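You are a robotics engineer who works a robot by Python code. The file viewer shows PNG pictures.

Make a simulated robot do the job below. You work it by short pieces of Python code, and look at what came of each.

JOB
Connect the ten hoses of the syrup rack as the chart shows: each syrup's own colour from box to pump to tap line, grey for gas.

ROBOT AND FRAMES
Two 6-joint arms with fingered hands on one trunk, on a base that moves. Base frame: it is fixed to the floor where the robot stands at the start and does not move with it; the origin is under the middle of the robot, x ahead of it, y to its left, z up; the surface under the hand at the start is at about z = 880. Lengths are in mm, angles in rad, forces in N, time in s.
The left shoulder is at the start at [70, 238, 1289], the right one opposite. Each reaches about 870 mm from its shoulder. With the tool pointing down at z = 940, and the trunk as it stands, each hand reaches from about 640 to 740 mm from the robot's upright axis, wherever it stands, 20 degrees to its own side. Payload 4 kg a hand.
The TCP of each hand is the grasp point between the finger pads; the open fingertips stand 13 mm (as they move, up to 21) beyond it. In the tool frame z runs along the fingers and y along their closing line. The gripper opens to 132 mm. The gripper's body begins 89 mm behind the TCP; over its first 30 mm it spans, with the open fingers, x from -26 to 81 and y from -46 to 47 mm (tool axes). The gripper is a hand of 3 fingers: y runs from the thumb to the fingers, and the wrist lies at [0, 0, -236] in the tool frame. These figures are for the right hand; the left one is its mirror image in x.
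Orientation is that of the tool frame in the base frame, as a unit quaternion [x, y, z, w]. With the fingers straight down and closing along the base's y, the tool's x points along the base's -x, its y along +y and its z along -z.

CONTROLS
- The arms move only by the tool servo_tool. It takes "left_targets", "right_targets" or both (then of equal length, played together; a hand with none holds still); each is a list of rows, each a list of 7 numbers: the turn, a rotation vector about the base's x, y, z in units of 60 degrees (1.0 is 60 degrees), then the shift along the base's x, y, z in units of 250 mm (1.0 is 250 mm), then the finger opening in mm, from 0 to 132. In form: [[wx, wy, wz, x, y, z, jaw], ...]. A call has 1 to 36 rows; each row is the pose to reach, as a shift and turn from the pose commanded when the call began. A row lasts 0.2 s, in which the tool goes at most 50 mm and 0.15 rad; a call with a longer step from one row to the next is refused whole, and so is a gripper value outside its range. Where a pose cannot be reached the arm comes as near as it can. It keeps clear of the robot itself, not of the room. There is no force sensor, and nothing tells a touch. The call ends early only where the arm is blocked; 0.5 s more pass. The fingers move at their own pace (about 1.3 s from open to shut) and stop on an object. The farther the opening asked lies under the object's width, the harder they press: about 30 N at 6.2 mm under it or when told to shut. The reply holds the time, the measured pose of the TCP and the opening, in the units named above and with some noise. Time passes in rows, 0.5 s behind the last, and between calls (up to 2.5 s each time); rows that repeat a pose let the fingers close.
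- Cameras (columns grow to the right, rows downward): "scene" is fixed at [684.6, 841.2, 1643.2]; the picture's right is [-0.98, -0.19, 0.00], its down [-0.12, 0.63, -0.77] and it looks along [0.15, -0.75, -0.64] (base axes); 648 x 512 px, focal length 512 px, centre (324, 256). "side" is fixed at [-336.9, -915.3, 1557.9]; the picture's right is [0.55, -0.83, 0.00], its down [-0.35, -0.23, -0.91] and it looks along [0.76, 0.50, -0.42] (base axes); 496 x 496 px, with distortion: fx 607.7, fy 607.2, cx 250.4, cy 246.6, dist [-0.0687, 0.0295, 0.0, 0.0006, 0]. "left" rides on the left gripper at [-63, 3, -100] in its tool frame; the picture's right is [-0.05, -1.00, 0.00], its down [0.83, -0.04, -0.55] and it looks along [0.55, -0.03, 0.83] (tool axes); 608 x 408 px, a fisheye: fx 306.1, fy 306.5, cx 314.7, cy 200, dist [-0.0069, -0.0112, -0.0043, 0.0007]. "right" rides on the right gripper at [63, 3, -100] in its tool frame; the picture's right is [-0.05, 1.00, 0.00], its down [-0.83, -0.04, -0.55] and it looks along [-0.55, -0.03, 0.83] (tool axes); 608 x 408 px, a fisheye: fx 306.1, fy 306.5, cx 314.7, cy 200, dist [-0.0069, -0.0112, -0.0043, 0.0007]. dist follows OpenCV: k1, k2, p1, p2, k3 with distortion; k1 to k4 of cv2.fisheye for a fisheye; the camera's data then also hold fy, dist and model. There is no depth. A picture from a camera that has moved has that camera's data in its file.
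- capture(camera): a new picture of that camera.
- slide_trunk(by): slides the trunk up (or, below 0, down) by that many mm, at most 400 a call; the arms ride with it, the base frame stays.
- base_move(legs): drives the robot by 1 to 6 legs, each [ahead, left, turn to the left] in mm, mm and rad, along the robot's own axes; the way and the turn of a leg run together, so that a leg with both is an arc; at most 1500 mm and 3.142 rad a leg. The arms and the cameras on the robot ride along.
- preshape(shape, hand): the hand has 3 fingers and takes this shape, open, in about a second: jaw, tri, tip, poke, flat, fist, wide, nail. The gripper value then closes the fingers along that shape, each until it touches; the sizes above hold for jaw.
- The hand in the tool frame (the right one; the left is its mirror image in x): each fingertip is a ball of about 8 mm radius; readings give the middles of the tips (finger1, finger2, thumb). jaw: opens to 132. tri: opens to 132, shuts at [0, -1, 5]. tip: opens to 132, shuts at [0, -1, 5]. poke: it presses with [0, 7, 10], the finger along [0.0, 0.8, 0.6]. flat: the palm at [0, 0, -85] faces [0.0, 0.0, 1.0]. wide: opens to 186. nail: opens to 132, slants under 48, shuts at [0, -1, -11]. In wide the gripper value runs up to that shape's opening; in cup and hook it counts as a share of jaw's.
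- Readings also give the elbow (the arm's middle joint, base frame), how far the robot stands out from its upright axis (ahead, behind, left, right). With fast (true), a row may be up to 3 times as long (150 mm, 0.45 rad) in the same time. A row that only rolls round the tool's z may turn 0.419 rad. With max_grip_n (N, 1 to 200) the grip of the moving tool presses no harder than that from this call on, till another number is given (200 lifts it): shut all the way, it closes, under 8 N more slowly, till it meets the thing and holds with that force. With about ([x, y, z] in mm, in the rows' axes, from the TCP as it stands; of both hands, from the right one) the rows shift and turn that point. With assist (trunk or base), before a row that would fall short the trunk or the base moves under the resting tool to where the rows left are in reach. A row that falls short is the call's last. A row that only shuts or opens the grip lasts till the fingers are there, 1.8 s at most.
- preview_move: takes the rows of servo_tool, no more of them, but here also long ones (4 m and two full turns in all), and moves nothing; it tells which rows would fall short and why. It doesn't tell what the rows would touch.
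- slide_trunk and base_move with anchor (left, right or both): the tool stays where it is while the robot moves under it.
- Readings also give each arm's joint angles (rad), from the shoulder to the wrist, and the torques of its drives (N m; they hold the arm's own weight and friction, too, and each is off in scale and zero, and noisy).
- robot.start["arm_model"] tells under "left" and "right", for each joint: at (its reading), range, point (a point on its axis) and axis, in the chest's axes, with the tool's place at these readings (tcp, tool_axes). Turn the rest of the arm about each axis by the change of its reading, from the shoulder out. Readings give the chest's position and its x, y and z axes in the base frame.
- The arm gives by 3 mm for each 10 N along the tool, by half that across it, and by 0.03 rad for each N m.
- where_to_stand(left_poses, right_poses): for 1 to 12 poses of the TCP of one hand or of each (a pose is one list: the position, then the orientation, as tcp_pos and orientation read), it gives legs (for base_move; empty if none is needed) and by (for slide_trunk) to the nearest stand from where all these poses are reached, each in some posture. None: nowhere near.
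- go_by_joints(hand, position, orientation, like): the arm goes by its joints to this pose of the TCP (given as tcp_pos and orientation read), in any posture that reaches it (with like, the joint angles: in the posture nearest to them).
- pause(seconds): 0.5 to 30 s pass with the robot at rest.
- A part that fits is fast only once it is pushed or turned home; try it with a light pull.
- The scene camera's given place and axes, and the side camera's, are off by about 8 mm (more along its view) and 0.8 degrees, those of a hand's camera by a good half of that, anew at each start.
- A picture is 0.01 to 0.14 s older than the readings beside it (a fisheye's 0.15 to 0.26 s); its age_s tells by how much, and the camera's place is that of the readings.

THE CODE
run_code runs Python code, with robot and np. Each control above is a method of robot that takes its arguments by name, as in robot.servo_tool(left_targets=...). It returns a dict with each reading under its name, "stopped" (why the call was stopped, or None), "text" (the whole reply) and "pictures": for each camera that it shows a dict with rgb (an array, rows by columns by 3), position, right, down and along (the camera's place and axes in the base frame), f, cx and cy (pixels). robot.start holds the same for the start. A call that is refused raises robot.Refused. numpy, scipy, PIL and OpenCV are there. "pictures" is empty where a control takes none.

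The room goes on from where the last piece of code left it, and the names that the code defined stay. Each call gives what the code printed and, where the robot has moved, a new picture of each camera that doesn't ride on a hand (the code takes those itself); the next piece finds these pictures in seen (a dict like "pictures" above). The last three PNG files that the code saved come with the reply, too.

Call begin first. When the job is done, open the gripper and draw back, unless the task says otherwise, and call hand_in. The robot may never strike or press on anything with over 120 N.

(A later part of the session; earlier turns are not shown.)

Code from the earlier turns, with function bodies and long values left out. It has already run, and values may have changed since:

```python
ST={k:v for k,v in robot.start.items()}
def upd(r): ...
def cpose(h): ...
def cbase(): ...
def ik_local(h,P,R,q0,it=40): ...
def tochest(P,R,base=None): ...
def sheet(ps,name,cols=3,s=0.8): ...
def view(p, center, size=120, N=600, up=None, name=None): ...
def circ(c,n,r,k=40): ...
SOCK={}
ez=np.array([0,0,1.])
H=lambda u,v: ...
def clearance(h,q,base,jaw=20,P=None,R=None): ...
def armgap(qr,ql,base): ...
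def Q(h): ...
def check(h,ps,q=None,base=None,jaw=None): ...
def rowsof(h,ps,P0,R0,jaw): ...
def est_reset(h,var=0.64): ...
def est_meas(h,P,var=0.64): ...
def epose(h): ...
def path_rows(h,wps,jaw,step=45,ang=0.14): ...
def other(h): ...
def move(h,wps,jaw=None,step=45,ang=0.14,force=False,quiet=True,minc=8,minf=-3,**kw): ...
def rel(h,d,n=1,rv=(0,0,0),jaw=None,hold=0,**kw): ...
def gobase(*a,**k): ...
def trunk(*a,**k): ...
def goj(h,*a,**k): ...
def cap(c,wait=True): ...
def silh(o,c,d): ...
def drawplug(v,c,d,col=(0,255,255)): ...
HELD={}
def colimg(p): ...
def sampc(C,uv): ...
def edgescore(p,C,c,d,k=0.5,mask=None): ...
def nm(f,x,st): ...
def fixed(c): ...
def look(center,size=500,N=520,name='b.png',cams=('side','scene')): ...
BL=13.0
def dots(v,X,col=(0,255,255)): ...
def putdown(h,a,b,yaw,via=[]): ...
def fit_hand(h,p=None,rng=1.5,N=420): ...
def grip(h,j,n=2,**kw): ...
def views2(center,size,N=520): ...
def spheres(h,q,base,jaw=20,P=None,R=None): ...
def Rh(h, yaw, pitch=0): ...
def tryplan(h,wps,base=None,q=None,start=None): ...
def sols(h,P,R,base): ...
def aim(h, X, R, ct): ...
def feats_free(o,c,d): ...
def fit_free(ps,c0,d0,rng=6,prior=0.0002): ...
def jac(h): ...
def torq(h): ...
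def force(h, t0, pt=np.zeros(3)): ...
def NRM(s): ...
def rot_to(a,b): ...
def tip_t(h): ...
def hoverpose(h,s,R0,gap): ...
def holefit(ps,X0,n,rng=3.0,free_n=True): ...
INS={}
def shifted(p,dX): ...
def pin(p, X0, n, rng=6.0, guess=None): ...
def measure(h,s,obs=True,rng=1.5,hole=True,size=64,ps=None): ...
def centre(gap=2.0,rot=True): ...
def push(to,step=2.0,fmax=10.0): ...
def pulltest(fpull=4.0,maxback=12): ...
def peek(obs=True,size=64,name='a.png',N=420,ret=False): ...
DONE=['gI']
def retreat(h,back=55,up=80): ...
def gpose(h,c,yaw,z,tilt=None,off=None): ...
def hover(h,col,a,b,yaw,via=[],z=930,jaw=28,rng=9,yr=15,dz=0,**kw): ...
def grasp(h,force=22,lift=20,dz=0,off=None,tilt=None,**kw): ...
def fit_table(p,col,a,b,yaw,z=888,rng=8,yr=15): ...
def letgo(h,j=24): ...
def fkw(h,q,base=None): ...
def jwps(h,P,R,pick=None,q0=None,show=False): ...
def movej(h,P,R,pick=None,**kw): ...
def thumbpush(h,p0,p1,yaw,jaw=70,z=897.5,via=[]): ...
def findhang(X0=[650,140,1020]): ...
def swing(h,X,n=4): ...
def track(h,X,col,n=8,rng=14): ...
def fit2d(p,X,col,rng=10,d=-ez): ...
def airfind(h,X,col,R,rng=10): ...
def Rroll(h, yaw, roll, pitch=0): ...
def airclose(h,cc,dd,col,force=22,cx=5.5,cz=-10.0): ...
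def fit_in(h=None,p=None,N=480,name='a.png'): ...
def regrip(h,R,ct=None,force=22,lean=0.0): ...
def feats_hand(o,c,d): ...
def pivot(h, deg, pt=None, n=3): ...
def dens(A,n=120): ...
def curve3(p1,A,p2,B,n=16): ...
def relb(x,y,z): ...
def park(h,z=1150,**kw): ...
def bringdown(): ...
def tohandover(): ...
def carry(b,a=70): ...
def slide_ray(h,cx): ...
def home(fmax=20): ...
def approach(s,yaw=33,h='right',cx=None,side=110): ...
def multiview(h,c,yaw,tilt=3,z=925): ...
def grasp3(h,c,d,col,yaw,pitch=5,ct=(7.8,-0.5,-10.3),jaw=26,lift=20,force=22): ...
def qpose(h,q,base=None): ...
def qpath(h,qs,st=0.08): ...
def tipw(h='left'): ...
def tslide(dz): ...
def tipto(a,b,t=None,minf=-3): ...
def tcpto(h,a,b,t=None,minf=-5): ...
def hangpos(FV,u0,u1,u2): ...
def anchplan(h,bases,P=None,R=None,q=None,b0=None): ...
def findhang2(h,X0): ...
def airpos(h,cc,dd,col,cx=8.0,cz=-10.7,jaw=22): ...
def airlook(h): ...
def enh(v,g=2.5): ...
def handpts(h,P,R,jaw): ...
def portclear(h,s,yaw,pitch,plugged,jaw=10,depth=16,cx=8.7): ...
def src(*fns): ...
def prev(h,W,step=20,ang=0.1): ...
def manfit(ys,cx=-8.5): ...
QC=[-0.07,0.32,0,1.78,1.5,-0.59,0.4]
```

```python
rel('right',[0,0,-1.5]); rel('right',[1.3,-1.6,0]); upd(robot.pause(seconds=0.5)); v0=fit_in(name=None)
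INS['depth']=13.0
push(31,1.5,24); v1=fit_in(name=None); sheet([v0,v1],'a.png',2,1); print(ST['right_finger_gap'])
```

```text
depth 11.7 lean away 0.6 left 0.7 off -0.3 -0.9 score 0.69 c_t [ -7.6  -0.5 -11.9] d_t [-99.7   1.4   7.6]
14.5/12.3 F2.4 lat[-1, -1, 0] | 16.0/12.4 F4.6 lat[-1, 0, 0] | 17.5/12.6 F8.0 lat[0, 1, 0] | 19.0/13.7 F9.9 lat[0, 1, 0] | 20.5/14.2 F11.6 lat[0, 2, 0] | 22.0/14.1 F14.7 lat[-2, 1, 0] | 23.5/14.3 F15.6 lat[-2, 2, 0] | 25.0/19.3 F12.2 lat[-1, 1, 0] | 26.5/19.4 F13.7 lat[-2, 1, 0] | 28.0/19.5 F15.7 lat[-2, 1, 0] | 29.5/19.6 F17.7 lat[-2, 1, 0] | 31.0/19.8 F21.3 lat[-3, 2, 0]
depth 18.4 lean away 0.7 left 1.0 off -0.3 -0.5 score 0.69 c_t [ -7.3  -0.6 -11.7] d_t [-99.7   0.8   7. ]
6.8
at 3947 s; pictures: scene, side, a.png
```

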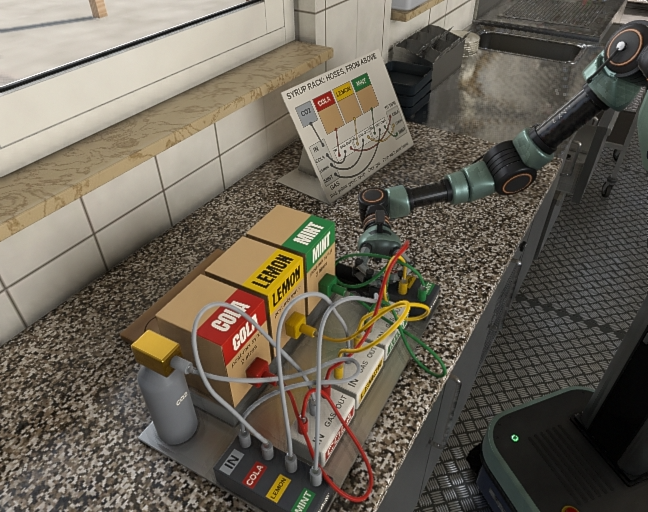

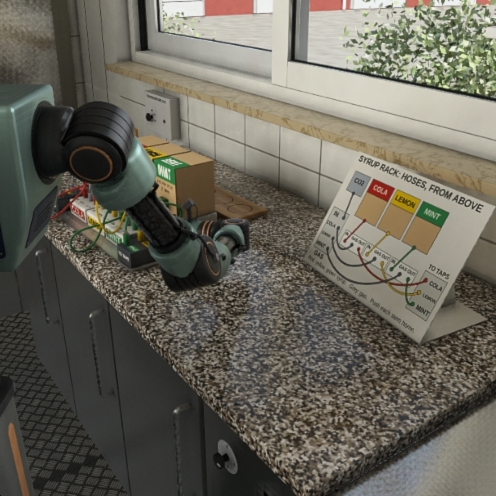

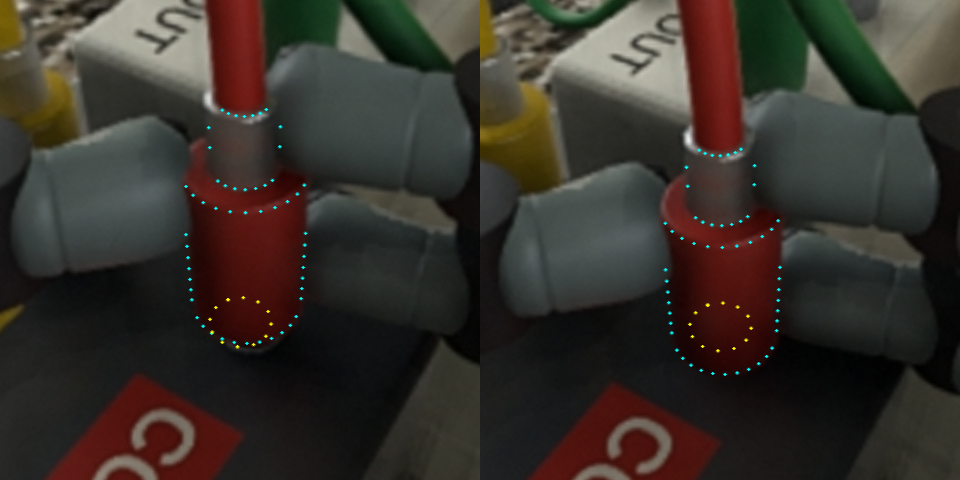

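```python
pulltest(4,18); v1=fit_in(name=None)
letgo('right',22)
retreat('right',back=60,up=3)
DONE.append('tC'); HELD.pop('right')
p=cap('right')
sheet([v1,enh(view(p,SOCK['tL']+[0,0,15],150,480,up=ez),2),view(p,np.array([640,320,990.]),300,480,up=ez)],'a.png',3,1)
sheet(views2((640,330,1010),420,520),'b.png',2,1)
print(cpose('right')[0],np.round(Q('right'),2).tolist())
```

```text
pull 29.0/18.7 F19.9 | 27.0/18.6 F16.4 | 25.0/18.4 F12.3 | 23.0/18.3 F10.1 | 21.0/19.2 F6.3 | 19.0/19.0 F2.3 | 18.0/18.9 F0.6 | 17.0/17.5 F-2.2 | 16.0/17.0 F-10.4
depth 19.2 lean away -0.2 left -0.5 off -0.3 -1.1 score 0.66 c_t [ -9.8  -1.  -10.2] d_t [-99.6  -0.7   8.6]
[690.1 239.9 962.3] [0.3, 0.55, 0.0, 1.04, 2.02, -1.48, -0.15]
at 3958 s; pictures: scene, side, a.png, b.png
```

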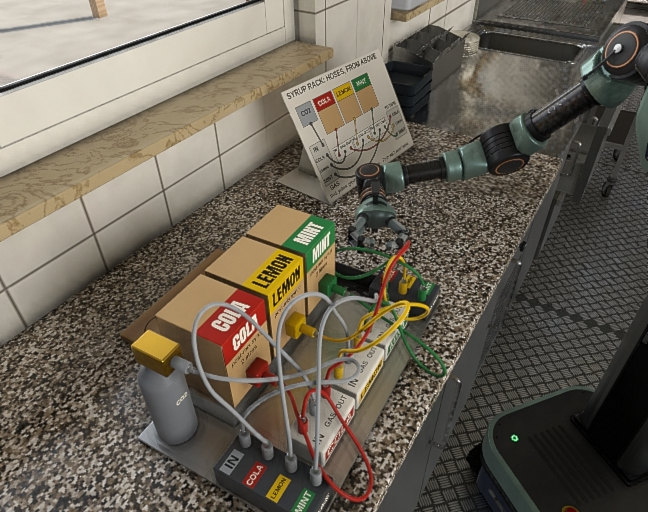

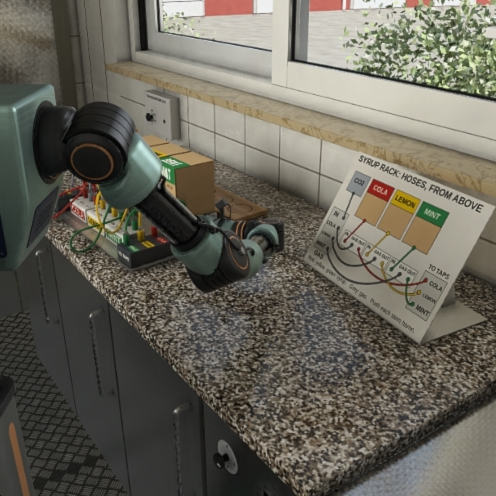

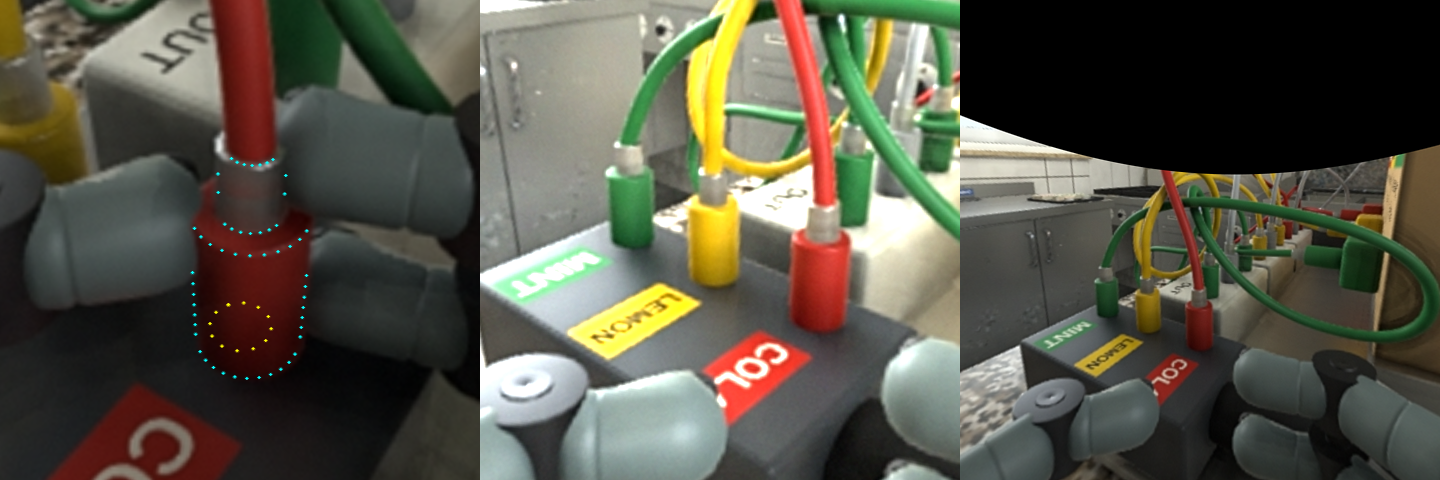

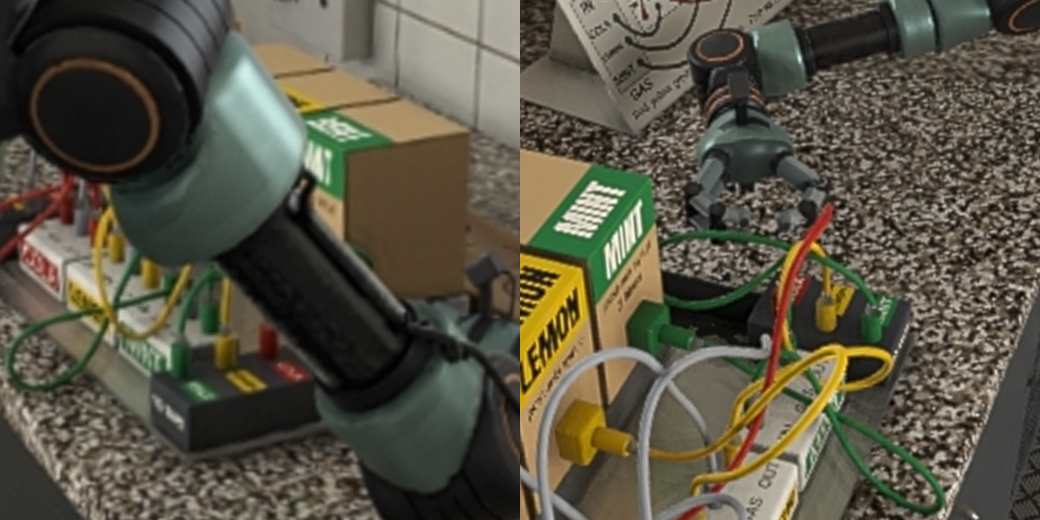

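```python
def seat(p,s,size=70,N=300):
    n=NRM(s); c=SOCK[s]+n*BL; v=view(p,c,size,N,up=ez); return v
move('right',[((690,215,1000),Rh('right',112,6)),((690,225,1060),Rh('right',100,6))],step=15,ang=0.08); pa=cap('right')
sheet([view(pa,SOCK['bM']+[-15,0,0],90,420,up=ez),view(pa,SOCK['bL']+[-15,0,0],90,420,up=ez),view(pa,SOCK['bC']+[-15,0,0],90,420,up=ez)],'a.png',3,1)
sc=fixed('scene')
sheet([view(sc,SOCK[s]+[-15,0,0],100,360,up=ez) for s in('bM','bL','bC')]+[view(sc,SOCK['CO2'],100,360,up=ez)],'b.png',4,1)
sheet([view(pa,np.array([660,480,980.]),330,760,up=ez)],'c.png',1,1)
```

```text
at 3960 s; pictures: scene, side, a.png, b.png, c.png
```

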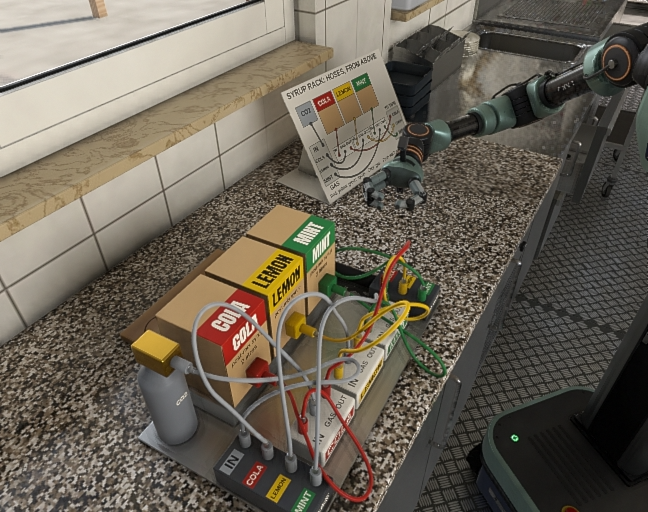

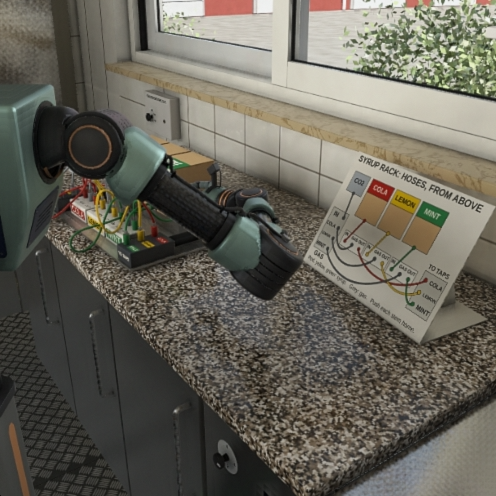

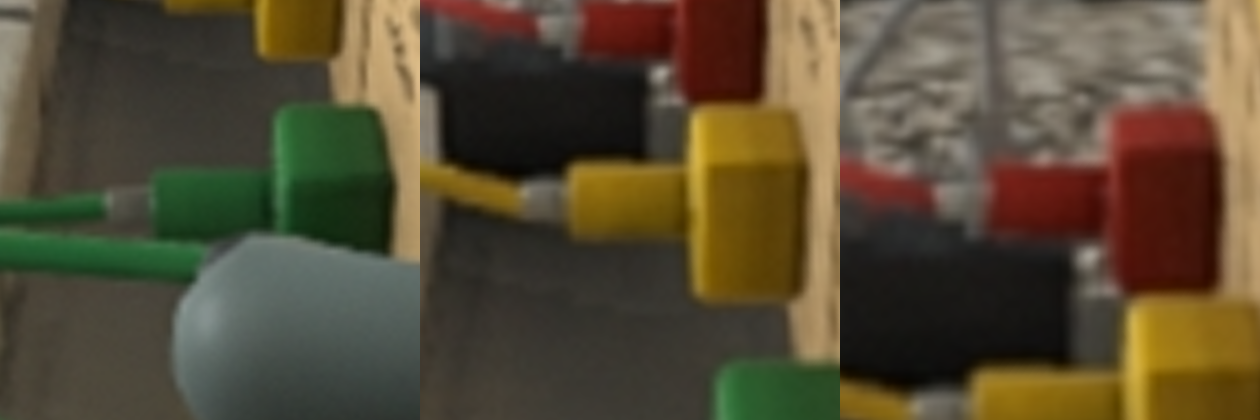

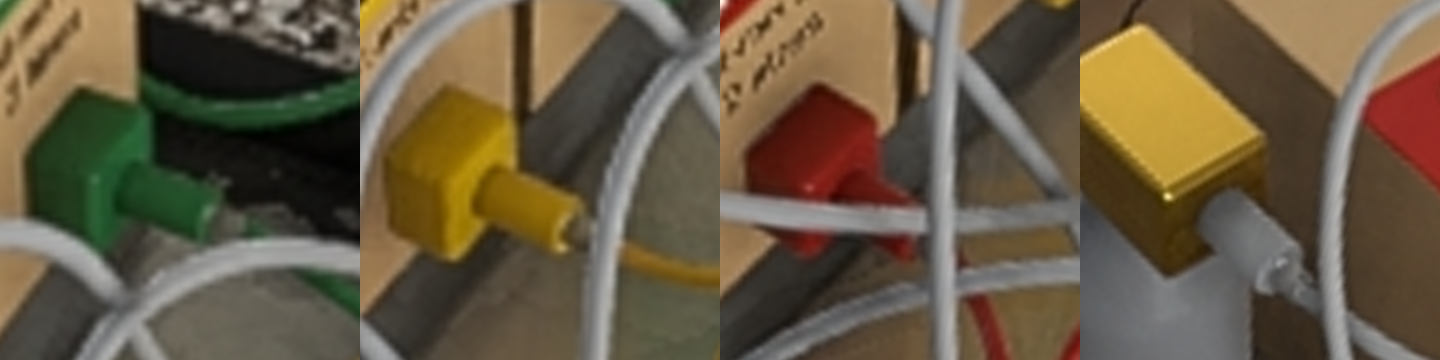

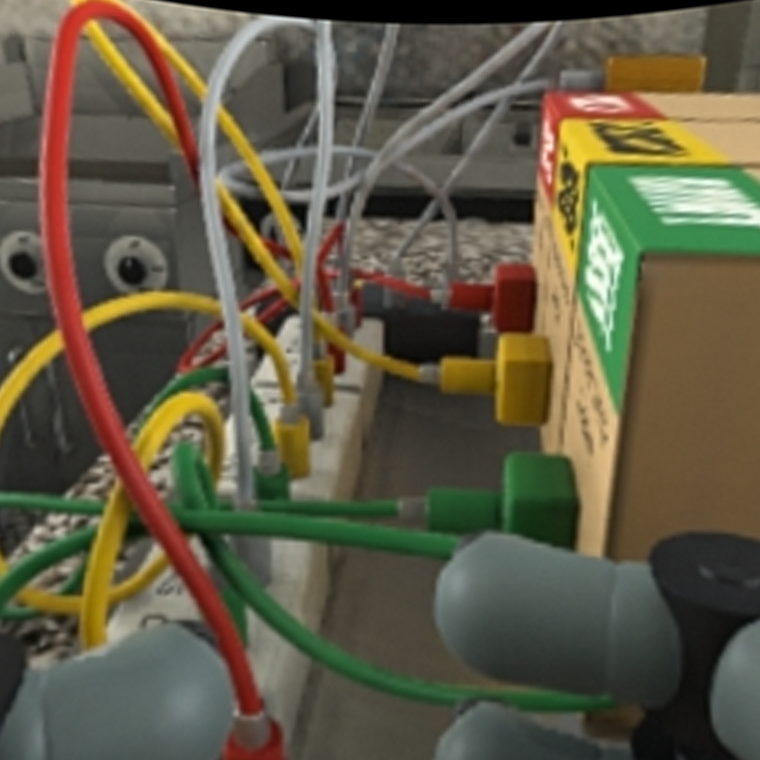

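```python
move('right',[((650,150,1080),Rh('right',98,6)),((570,160,1080),Rh('right',92,6))],step=20,ang=0.08,jaw=60)
gobase(0,-100,0.9)
print(cpose('right')[0],np.round(Q('right'),2).tolist())
move('right',qpath('right',[QC]),jaw=100); print(cpose('right')[0])
gobase(-120,0,0.575); print(cpose('right')[0])
sheet(views2((600,400,1030),620,520),'b.png',2,1)
```

```text
Traceback (most recent call last):
  File "code425", line 1, in <module>
    move('right',[((650,150,1080),Rh('right',98,6)),((570,160,1080),Rh('right',92,6))],step=20,ang=0.08,jaw=60)
    ~~~~^^^^^^^^^^^^^^^^^^^^^^^^^^^^^^^^^^^^^^^^^^^^^^^^^^^^^^^^^^^^^^^^^^^^^^^^^^^^^^^^^^^^^^^^^^^^^^^^^^^^^^^
  File "code28", line 24, in move
    if mm<0.0: raise Exception(f'path out of reach: margin {mm} at {j}/{len(ps)} q {np.round(q,2).tolist()}')
               ^^^^^^^^^^^^^^^^^^^^^^^^^^^^^^^^^^^^^^^^^^^^^^^^^^^^^^^^^^^^^^^^^^^^^^^^^^^^^^^^^^^^^^^^^^^^^^
Exception: path out of reach: margin -9 at 3/10 q [-0.57, 1.4, 0.0, 1.92, 3.43, -0.55, -0.78]
at 3960 s; pictures: none, as the robot has not moved
```

```python
move('right',[((680,190,1065),Rh('right',104,6))],step=20,ang=0.08,jaw=40)
gobase(100,-110,0.9); gobase(-60,-110,0.9)
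print(cpose('right')[0],np.round(Q('right'),2).tolist())
tslide(60)
W=qpath('right',[QC]); print([np.round(w[0]).tolist() for w in W[::2]]); tryplan('right',W)
```

```text
base [ 103.4 -110. ] 0.899 1309
base [ -58.8 -112.4] 0.901 1311
[ 491.    99.1 1064.7] [-0.29, 1.1, 0.0, 1.8, 2.67, -0.71, -0.16]
[[489.0, 104.0, 1118.0], [485.0, 116.0, 1102.0], [481.0, 130.0, 1087.0], [476.0, 146.0, 1075.0], [472.0, 165.0, 1065.0], [467.0, 186.0, 1058.0], [462.0, 207.0, 1054.0], [457.0, 230.0, 1054.0]]
right margin 0.26 jump 0.08 [-0.07, 0.32, 0.0, 1.78, 1.5, -0.59, 0.4] [(137.7, 'counter', 'fore'), (118.8, 'taps', 'finger')]
at 3968 s; pictures: scene, side
```

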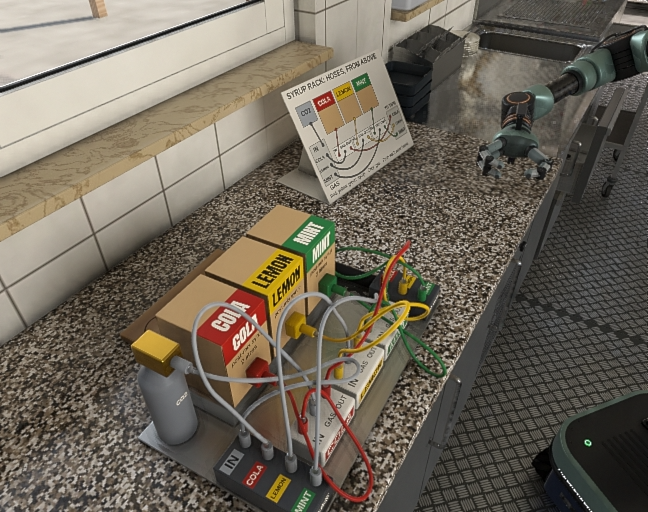

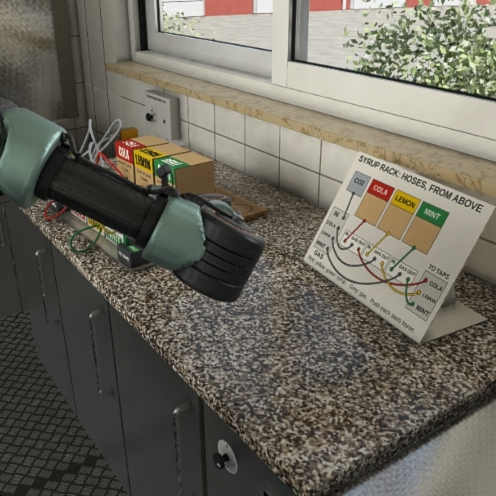

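```python
gobase(-130,50,0.45); gobase(-150,350,0)
print(cpose('right')[0])
Rs=Rh('right',28,0); P=np.array([385,240,1000.]); q,ok=ik_local('right',*tochest(P,Rs,cbase()),np.array(QC)); print(ok,np.round(q,2).tolist())
move('right',qpath('right',[q]),jaw=120); print(cpose('right')[0])
PS=[]
for b in(430,560,690,800):
    gobase(-150,b,0); PS.append(cap('right')); print(cpose('right')[0],PS[-1]['position'])
sheet([view(PS[0],np.array([620,395,950.]),170,560,up=ez),view(PS[1],np.array([620,510,950.]),170,560,up=ez)],'a.png',2,1.1)
sheet([view(PS[2],np.array([620,622,950.]),170,560,up=ez),view(PS[2],np.array([620,714,945.]),170,560,up=ez)],'b.png',2,1.1)
```

```text
base [-131.5   52.5] 0.447 1371
base [-147.7  350. ] 0.006 1370
[ 359.2   49.9 1125.9]
True [-0.28, -0.05, 0.0, 1.77, 1.67, -0.5, -0.17]
[385.  238.7 999.2]
base [-153.3  426.3] -0.001 1372
[382.8 314.5 999.9] [ 303.4  270.6 1064.1]
base [-147.8  564.4] -0.007 1370
[383.9 448.3 999.9] [ 305.6  404.6 1064.7]
base [-149.5  688.6] 0.011 1370
[384.1 580.7 998.5] [ 305.4  535.7 1063.4]
base [-152.2  798.2] -0.007 1371
[382.4 685.2 999.8] [ 303.2  640.9 1063.9]
at 3989 s; pictures: scene, side, a.png, b.png
```

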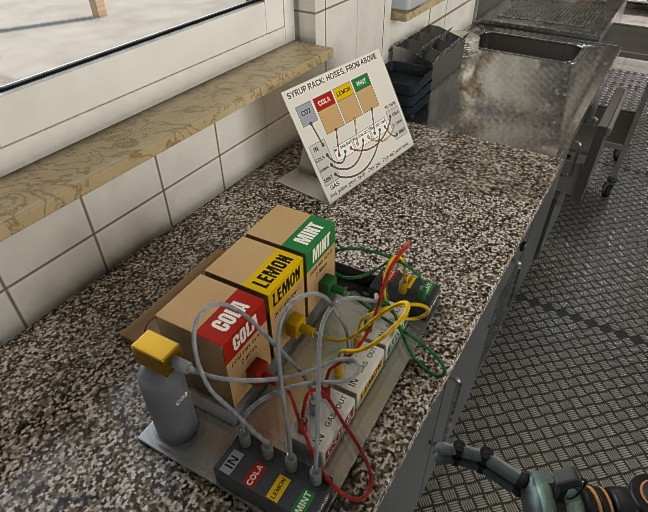

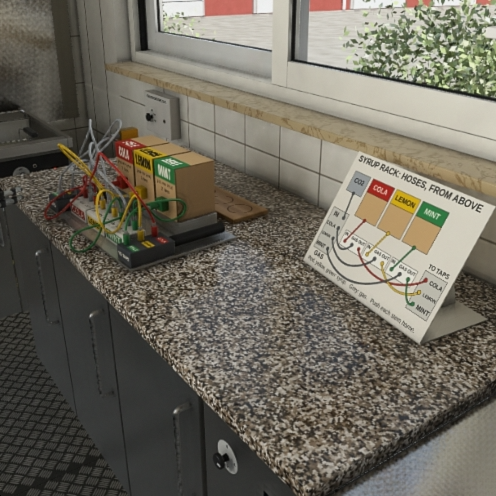

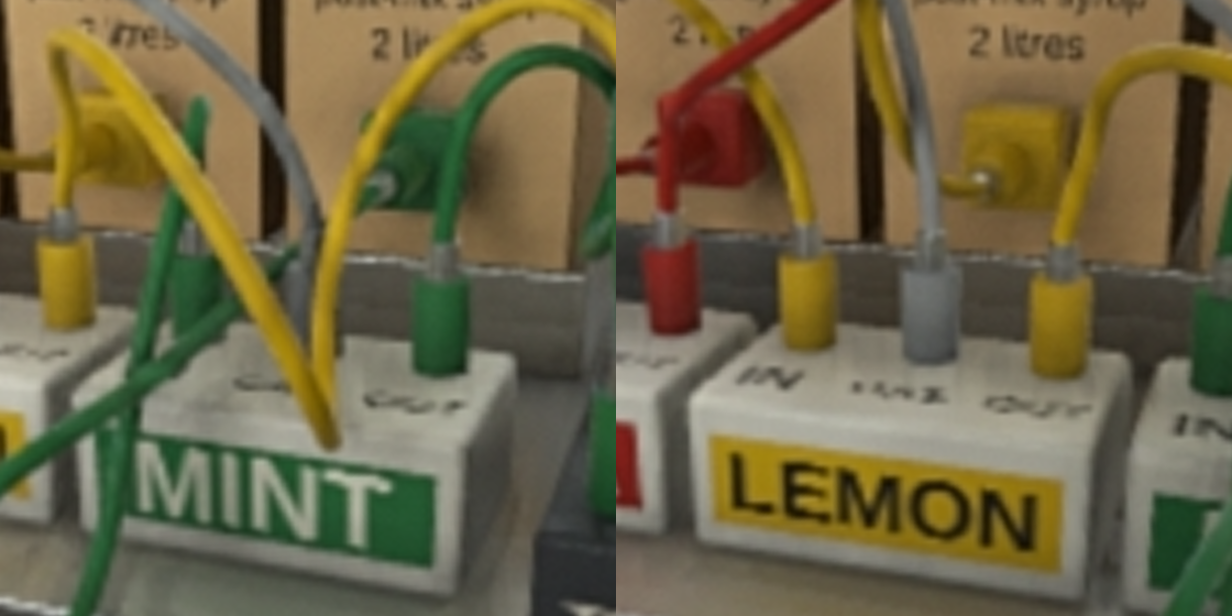

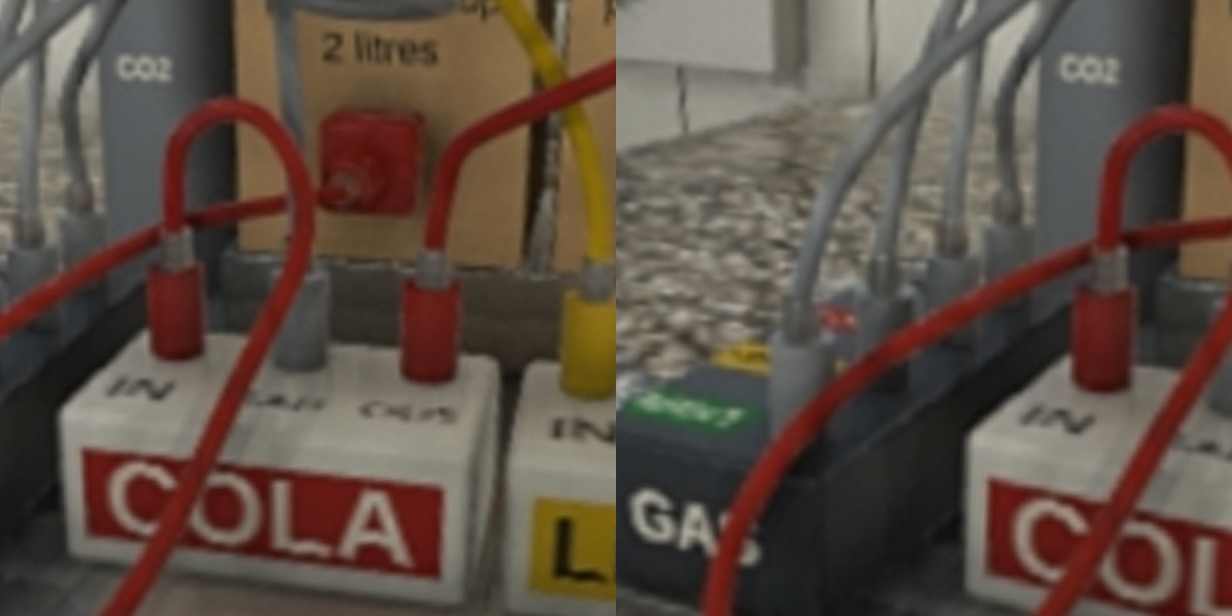

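```python
sc=fixed('scene')
sheet([view(PS[1],np.array([625,395,950.]),130,480,up=ez),view(PS[2],np.array([625,395,950.]),130,480,up=ez),view(sc,np.array([620,714,945.]),190,480,up=ez)],'a.png',3,1)
gobase(-170,500,0)
s0=robot.start['pictures']; c1=robot.capture(camera='scene')['pictures']['scene']; c2=robot.capture(camera='side')['pictures']['side']
sheet([s0['scene'],c1],'b.png',2,1); sheet([s0['side'],c2],'c.png',2,1)
```

```text
base [-170.3  500.1] 0.01 1371
at 3992 s; pictures: scene, side, a.png, b.png, c.png
```

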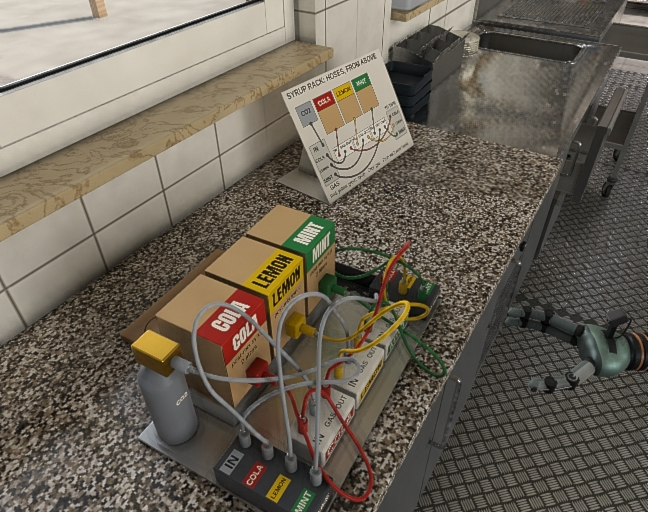

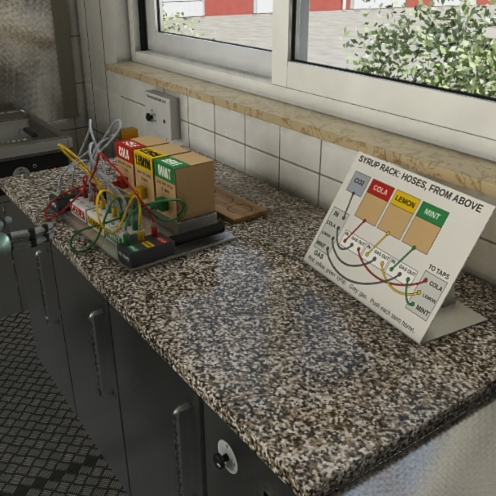

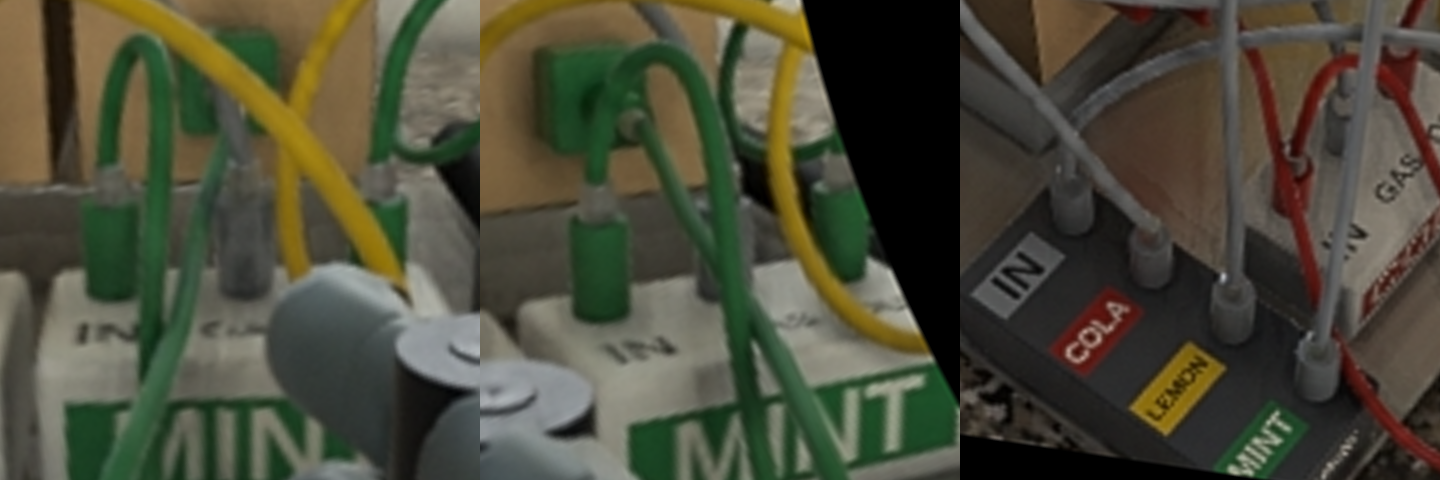

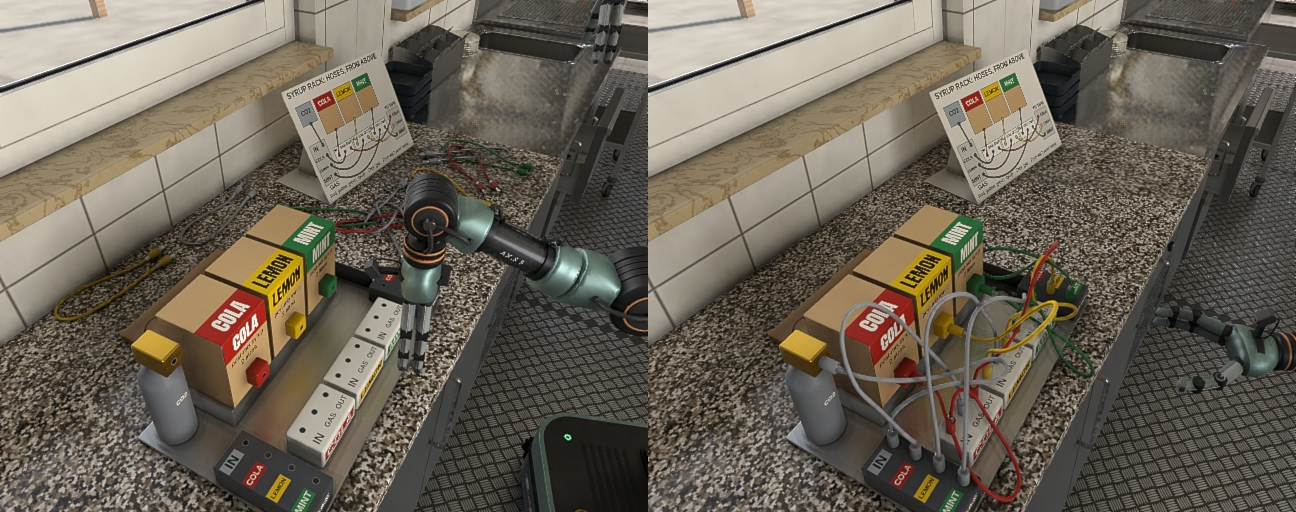

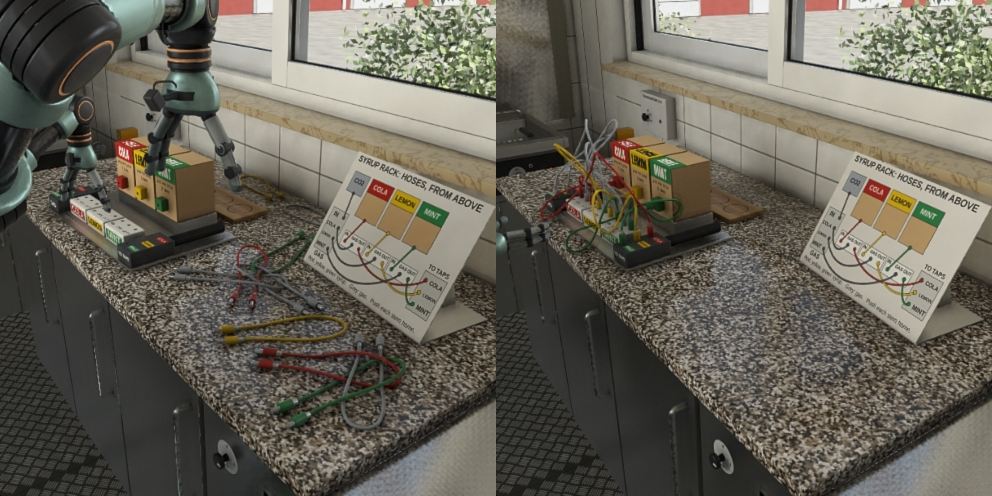

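```python
print(INS.get('depth'))
def ov(p,names,center,size,N=620,g=2.0):
    v=enh(view(p,np.array(center,float),size,N,up=ez),g)
    for s in names:
        dots(v,circ(SOCK[s]+[0,0,2*BL],ez,8,16),(0,255,255)); dots(v,circ(SOCK[s],ez,8,16),(255,255,0))
    return v
G=['gM','gL','gC','gI']
sheet([ov(PS[2],G+['cI','cG'],[615,700,945],150),ov(PS[1],G+['cI','cG'],[615,700,945],170)],'a.png',2,1)
sheet([ov(fixed('scene'),G+['cI','cG'],[620,700,945],200,g=1.6)],'b.png',1,1.2)
```

```text
16.0
at 3992 s; pictures: a.png, b.png
```

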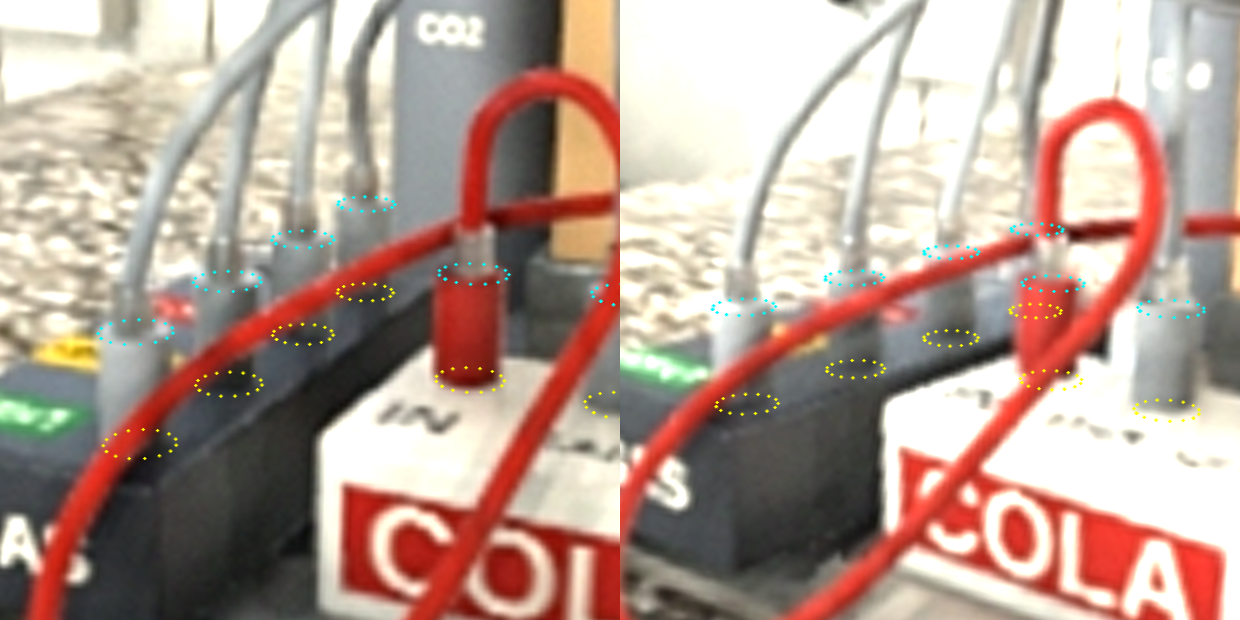

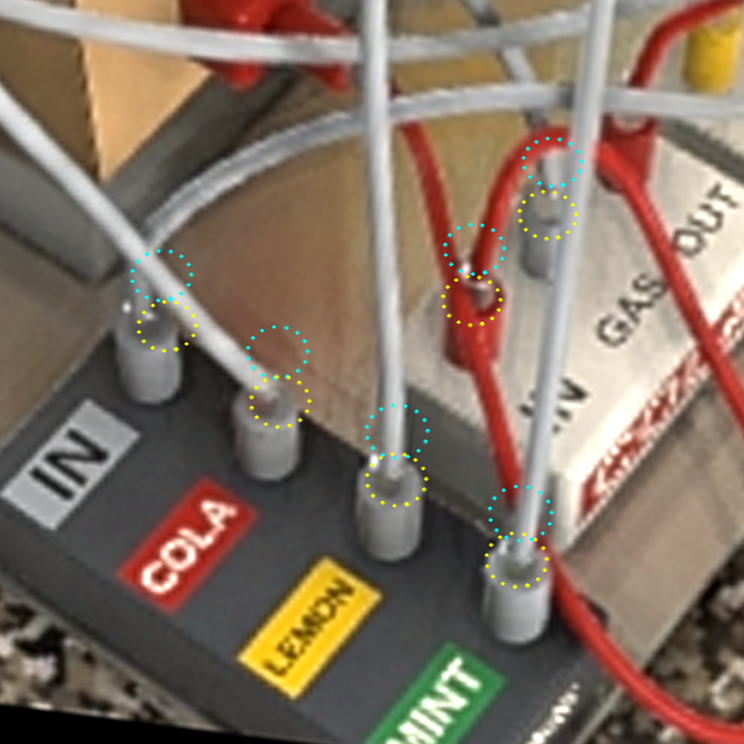

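```python
grip('left',120,3); grip('right',125,3)
gobase(-200,350,0)
P,R=cpose('right'); move('right',[(P+[-40,-60,-10],R)],step=20)
upd(robot.pause(seconds=8))
print(cbase(), cpose('right')[0], cpose('left')[0], ST['left_finger_gap'], ST['right_finger_gap'], len(DONE))
sheet(views2((650,500,1000),620,640),'a.png',2,1)
sheet([view(fixed('side'),np.array([980,-160,1000.]),480,640,up=ez)],'b.png',1,1)
```

```text
base [-199.9  353.1] -0.001 1370
[-199.8  353.1   -0.  1369.8] [292.6 177.3 990.7] [-31.7 802.5 706.9] 119.4 124.3 20
at 4007 s; pictures: scene, side, a.png, b.png
```

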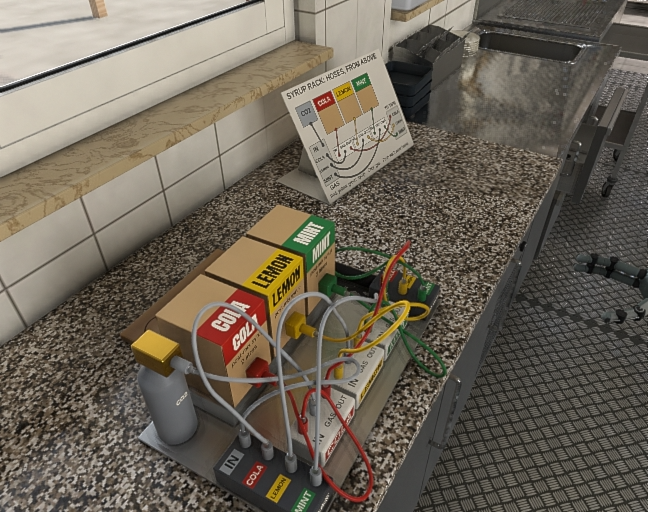

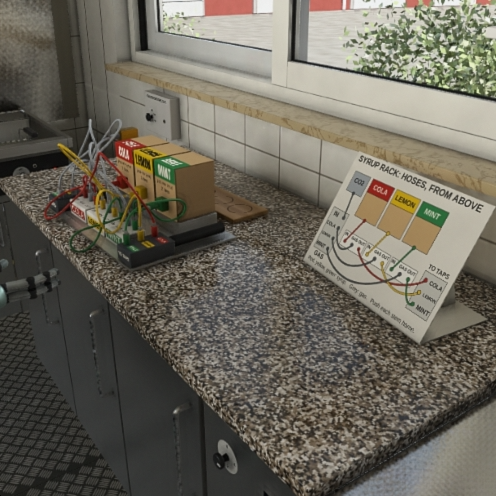

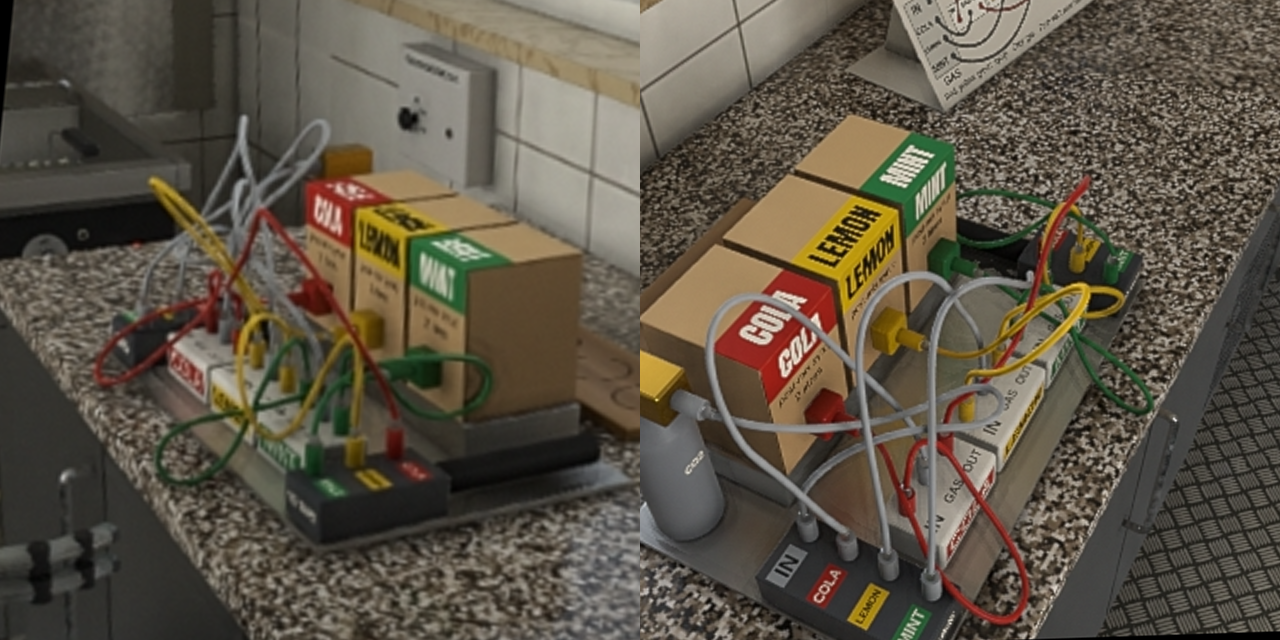

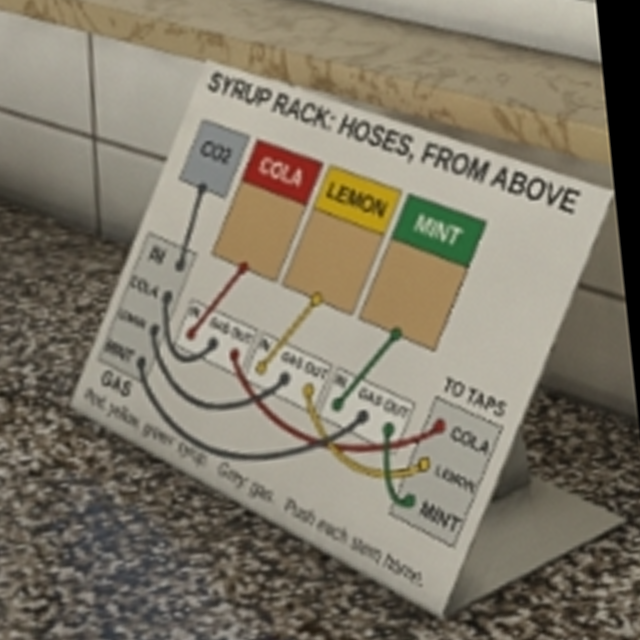

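Request:
hand_in()

```text
Handed in.
```

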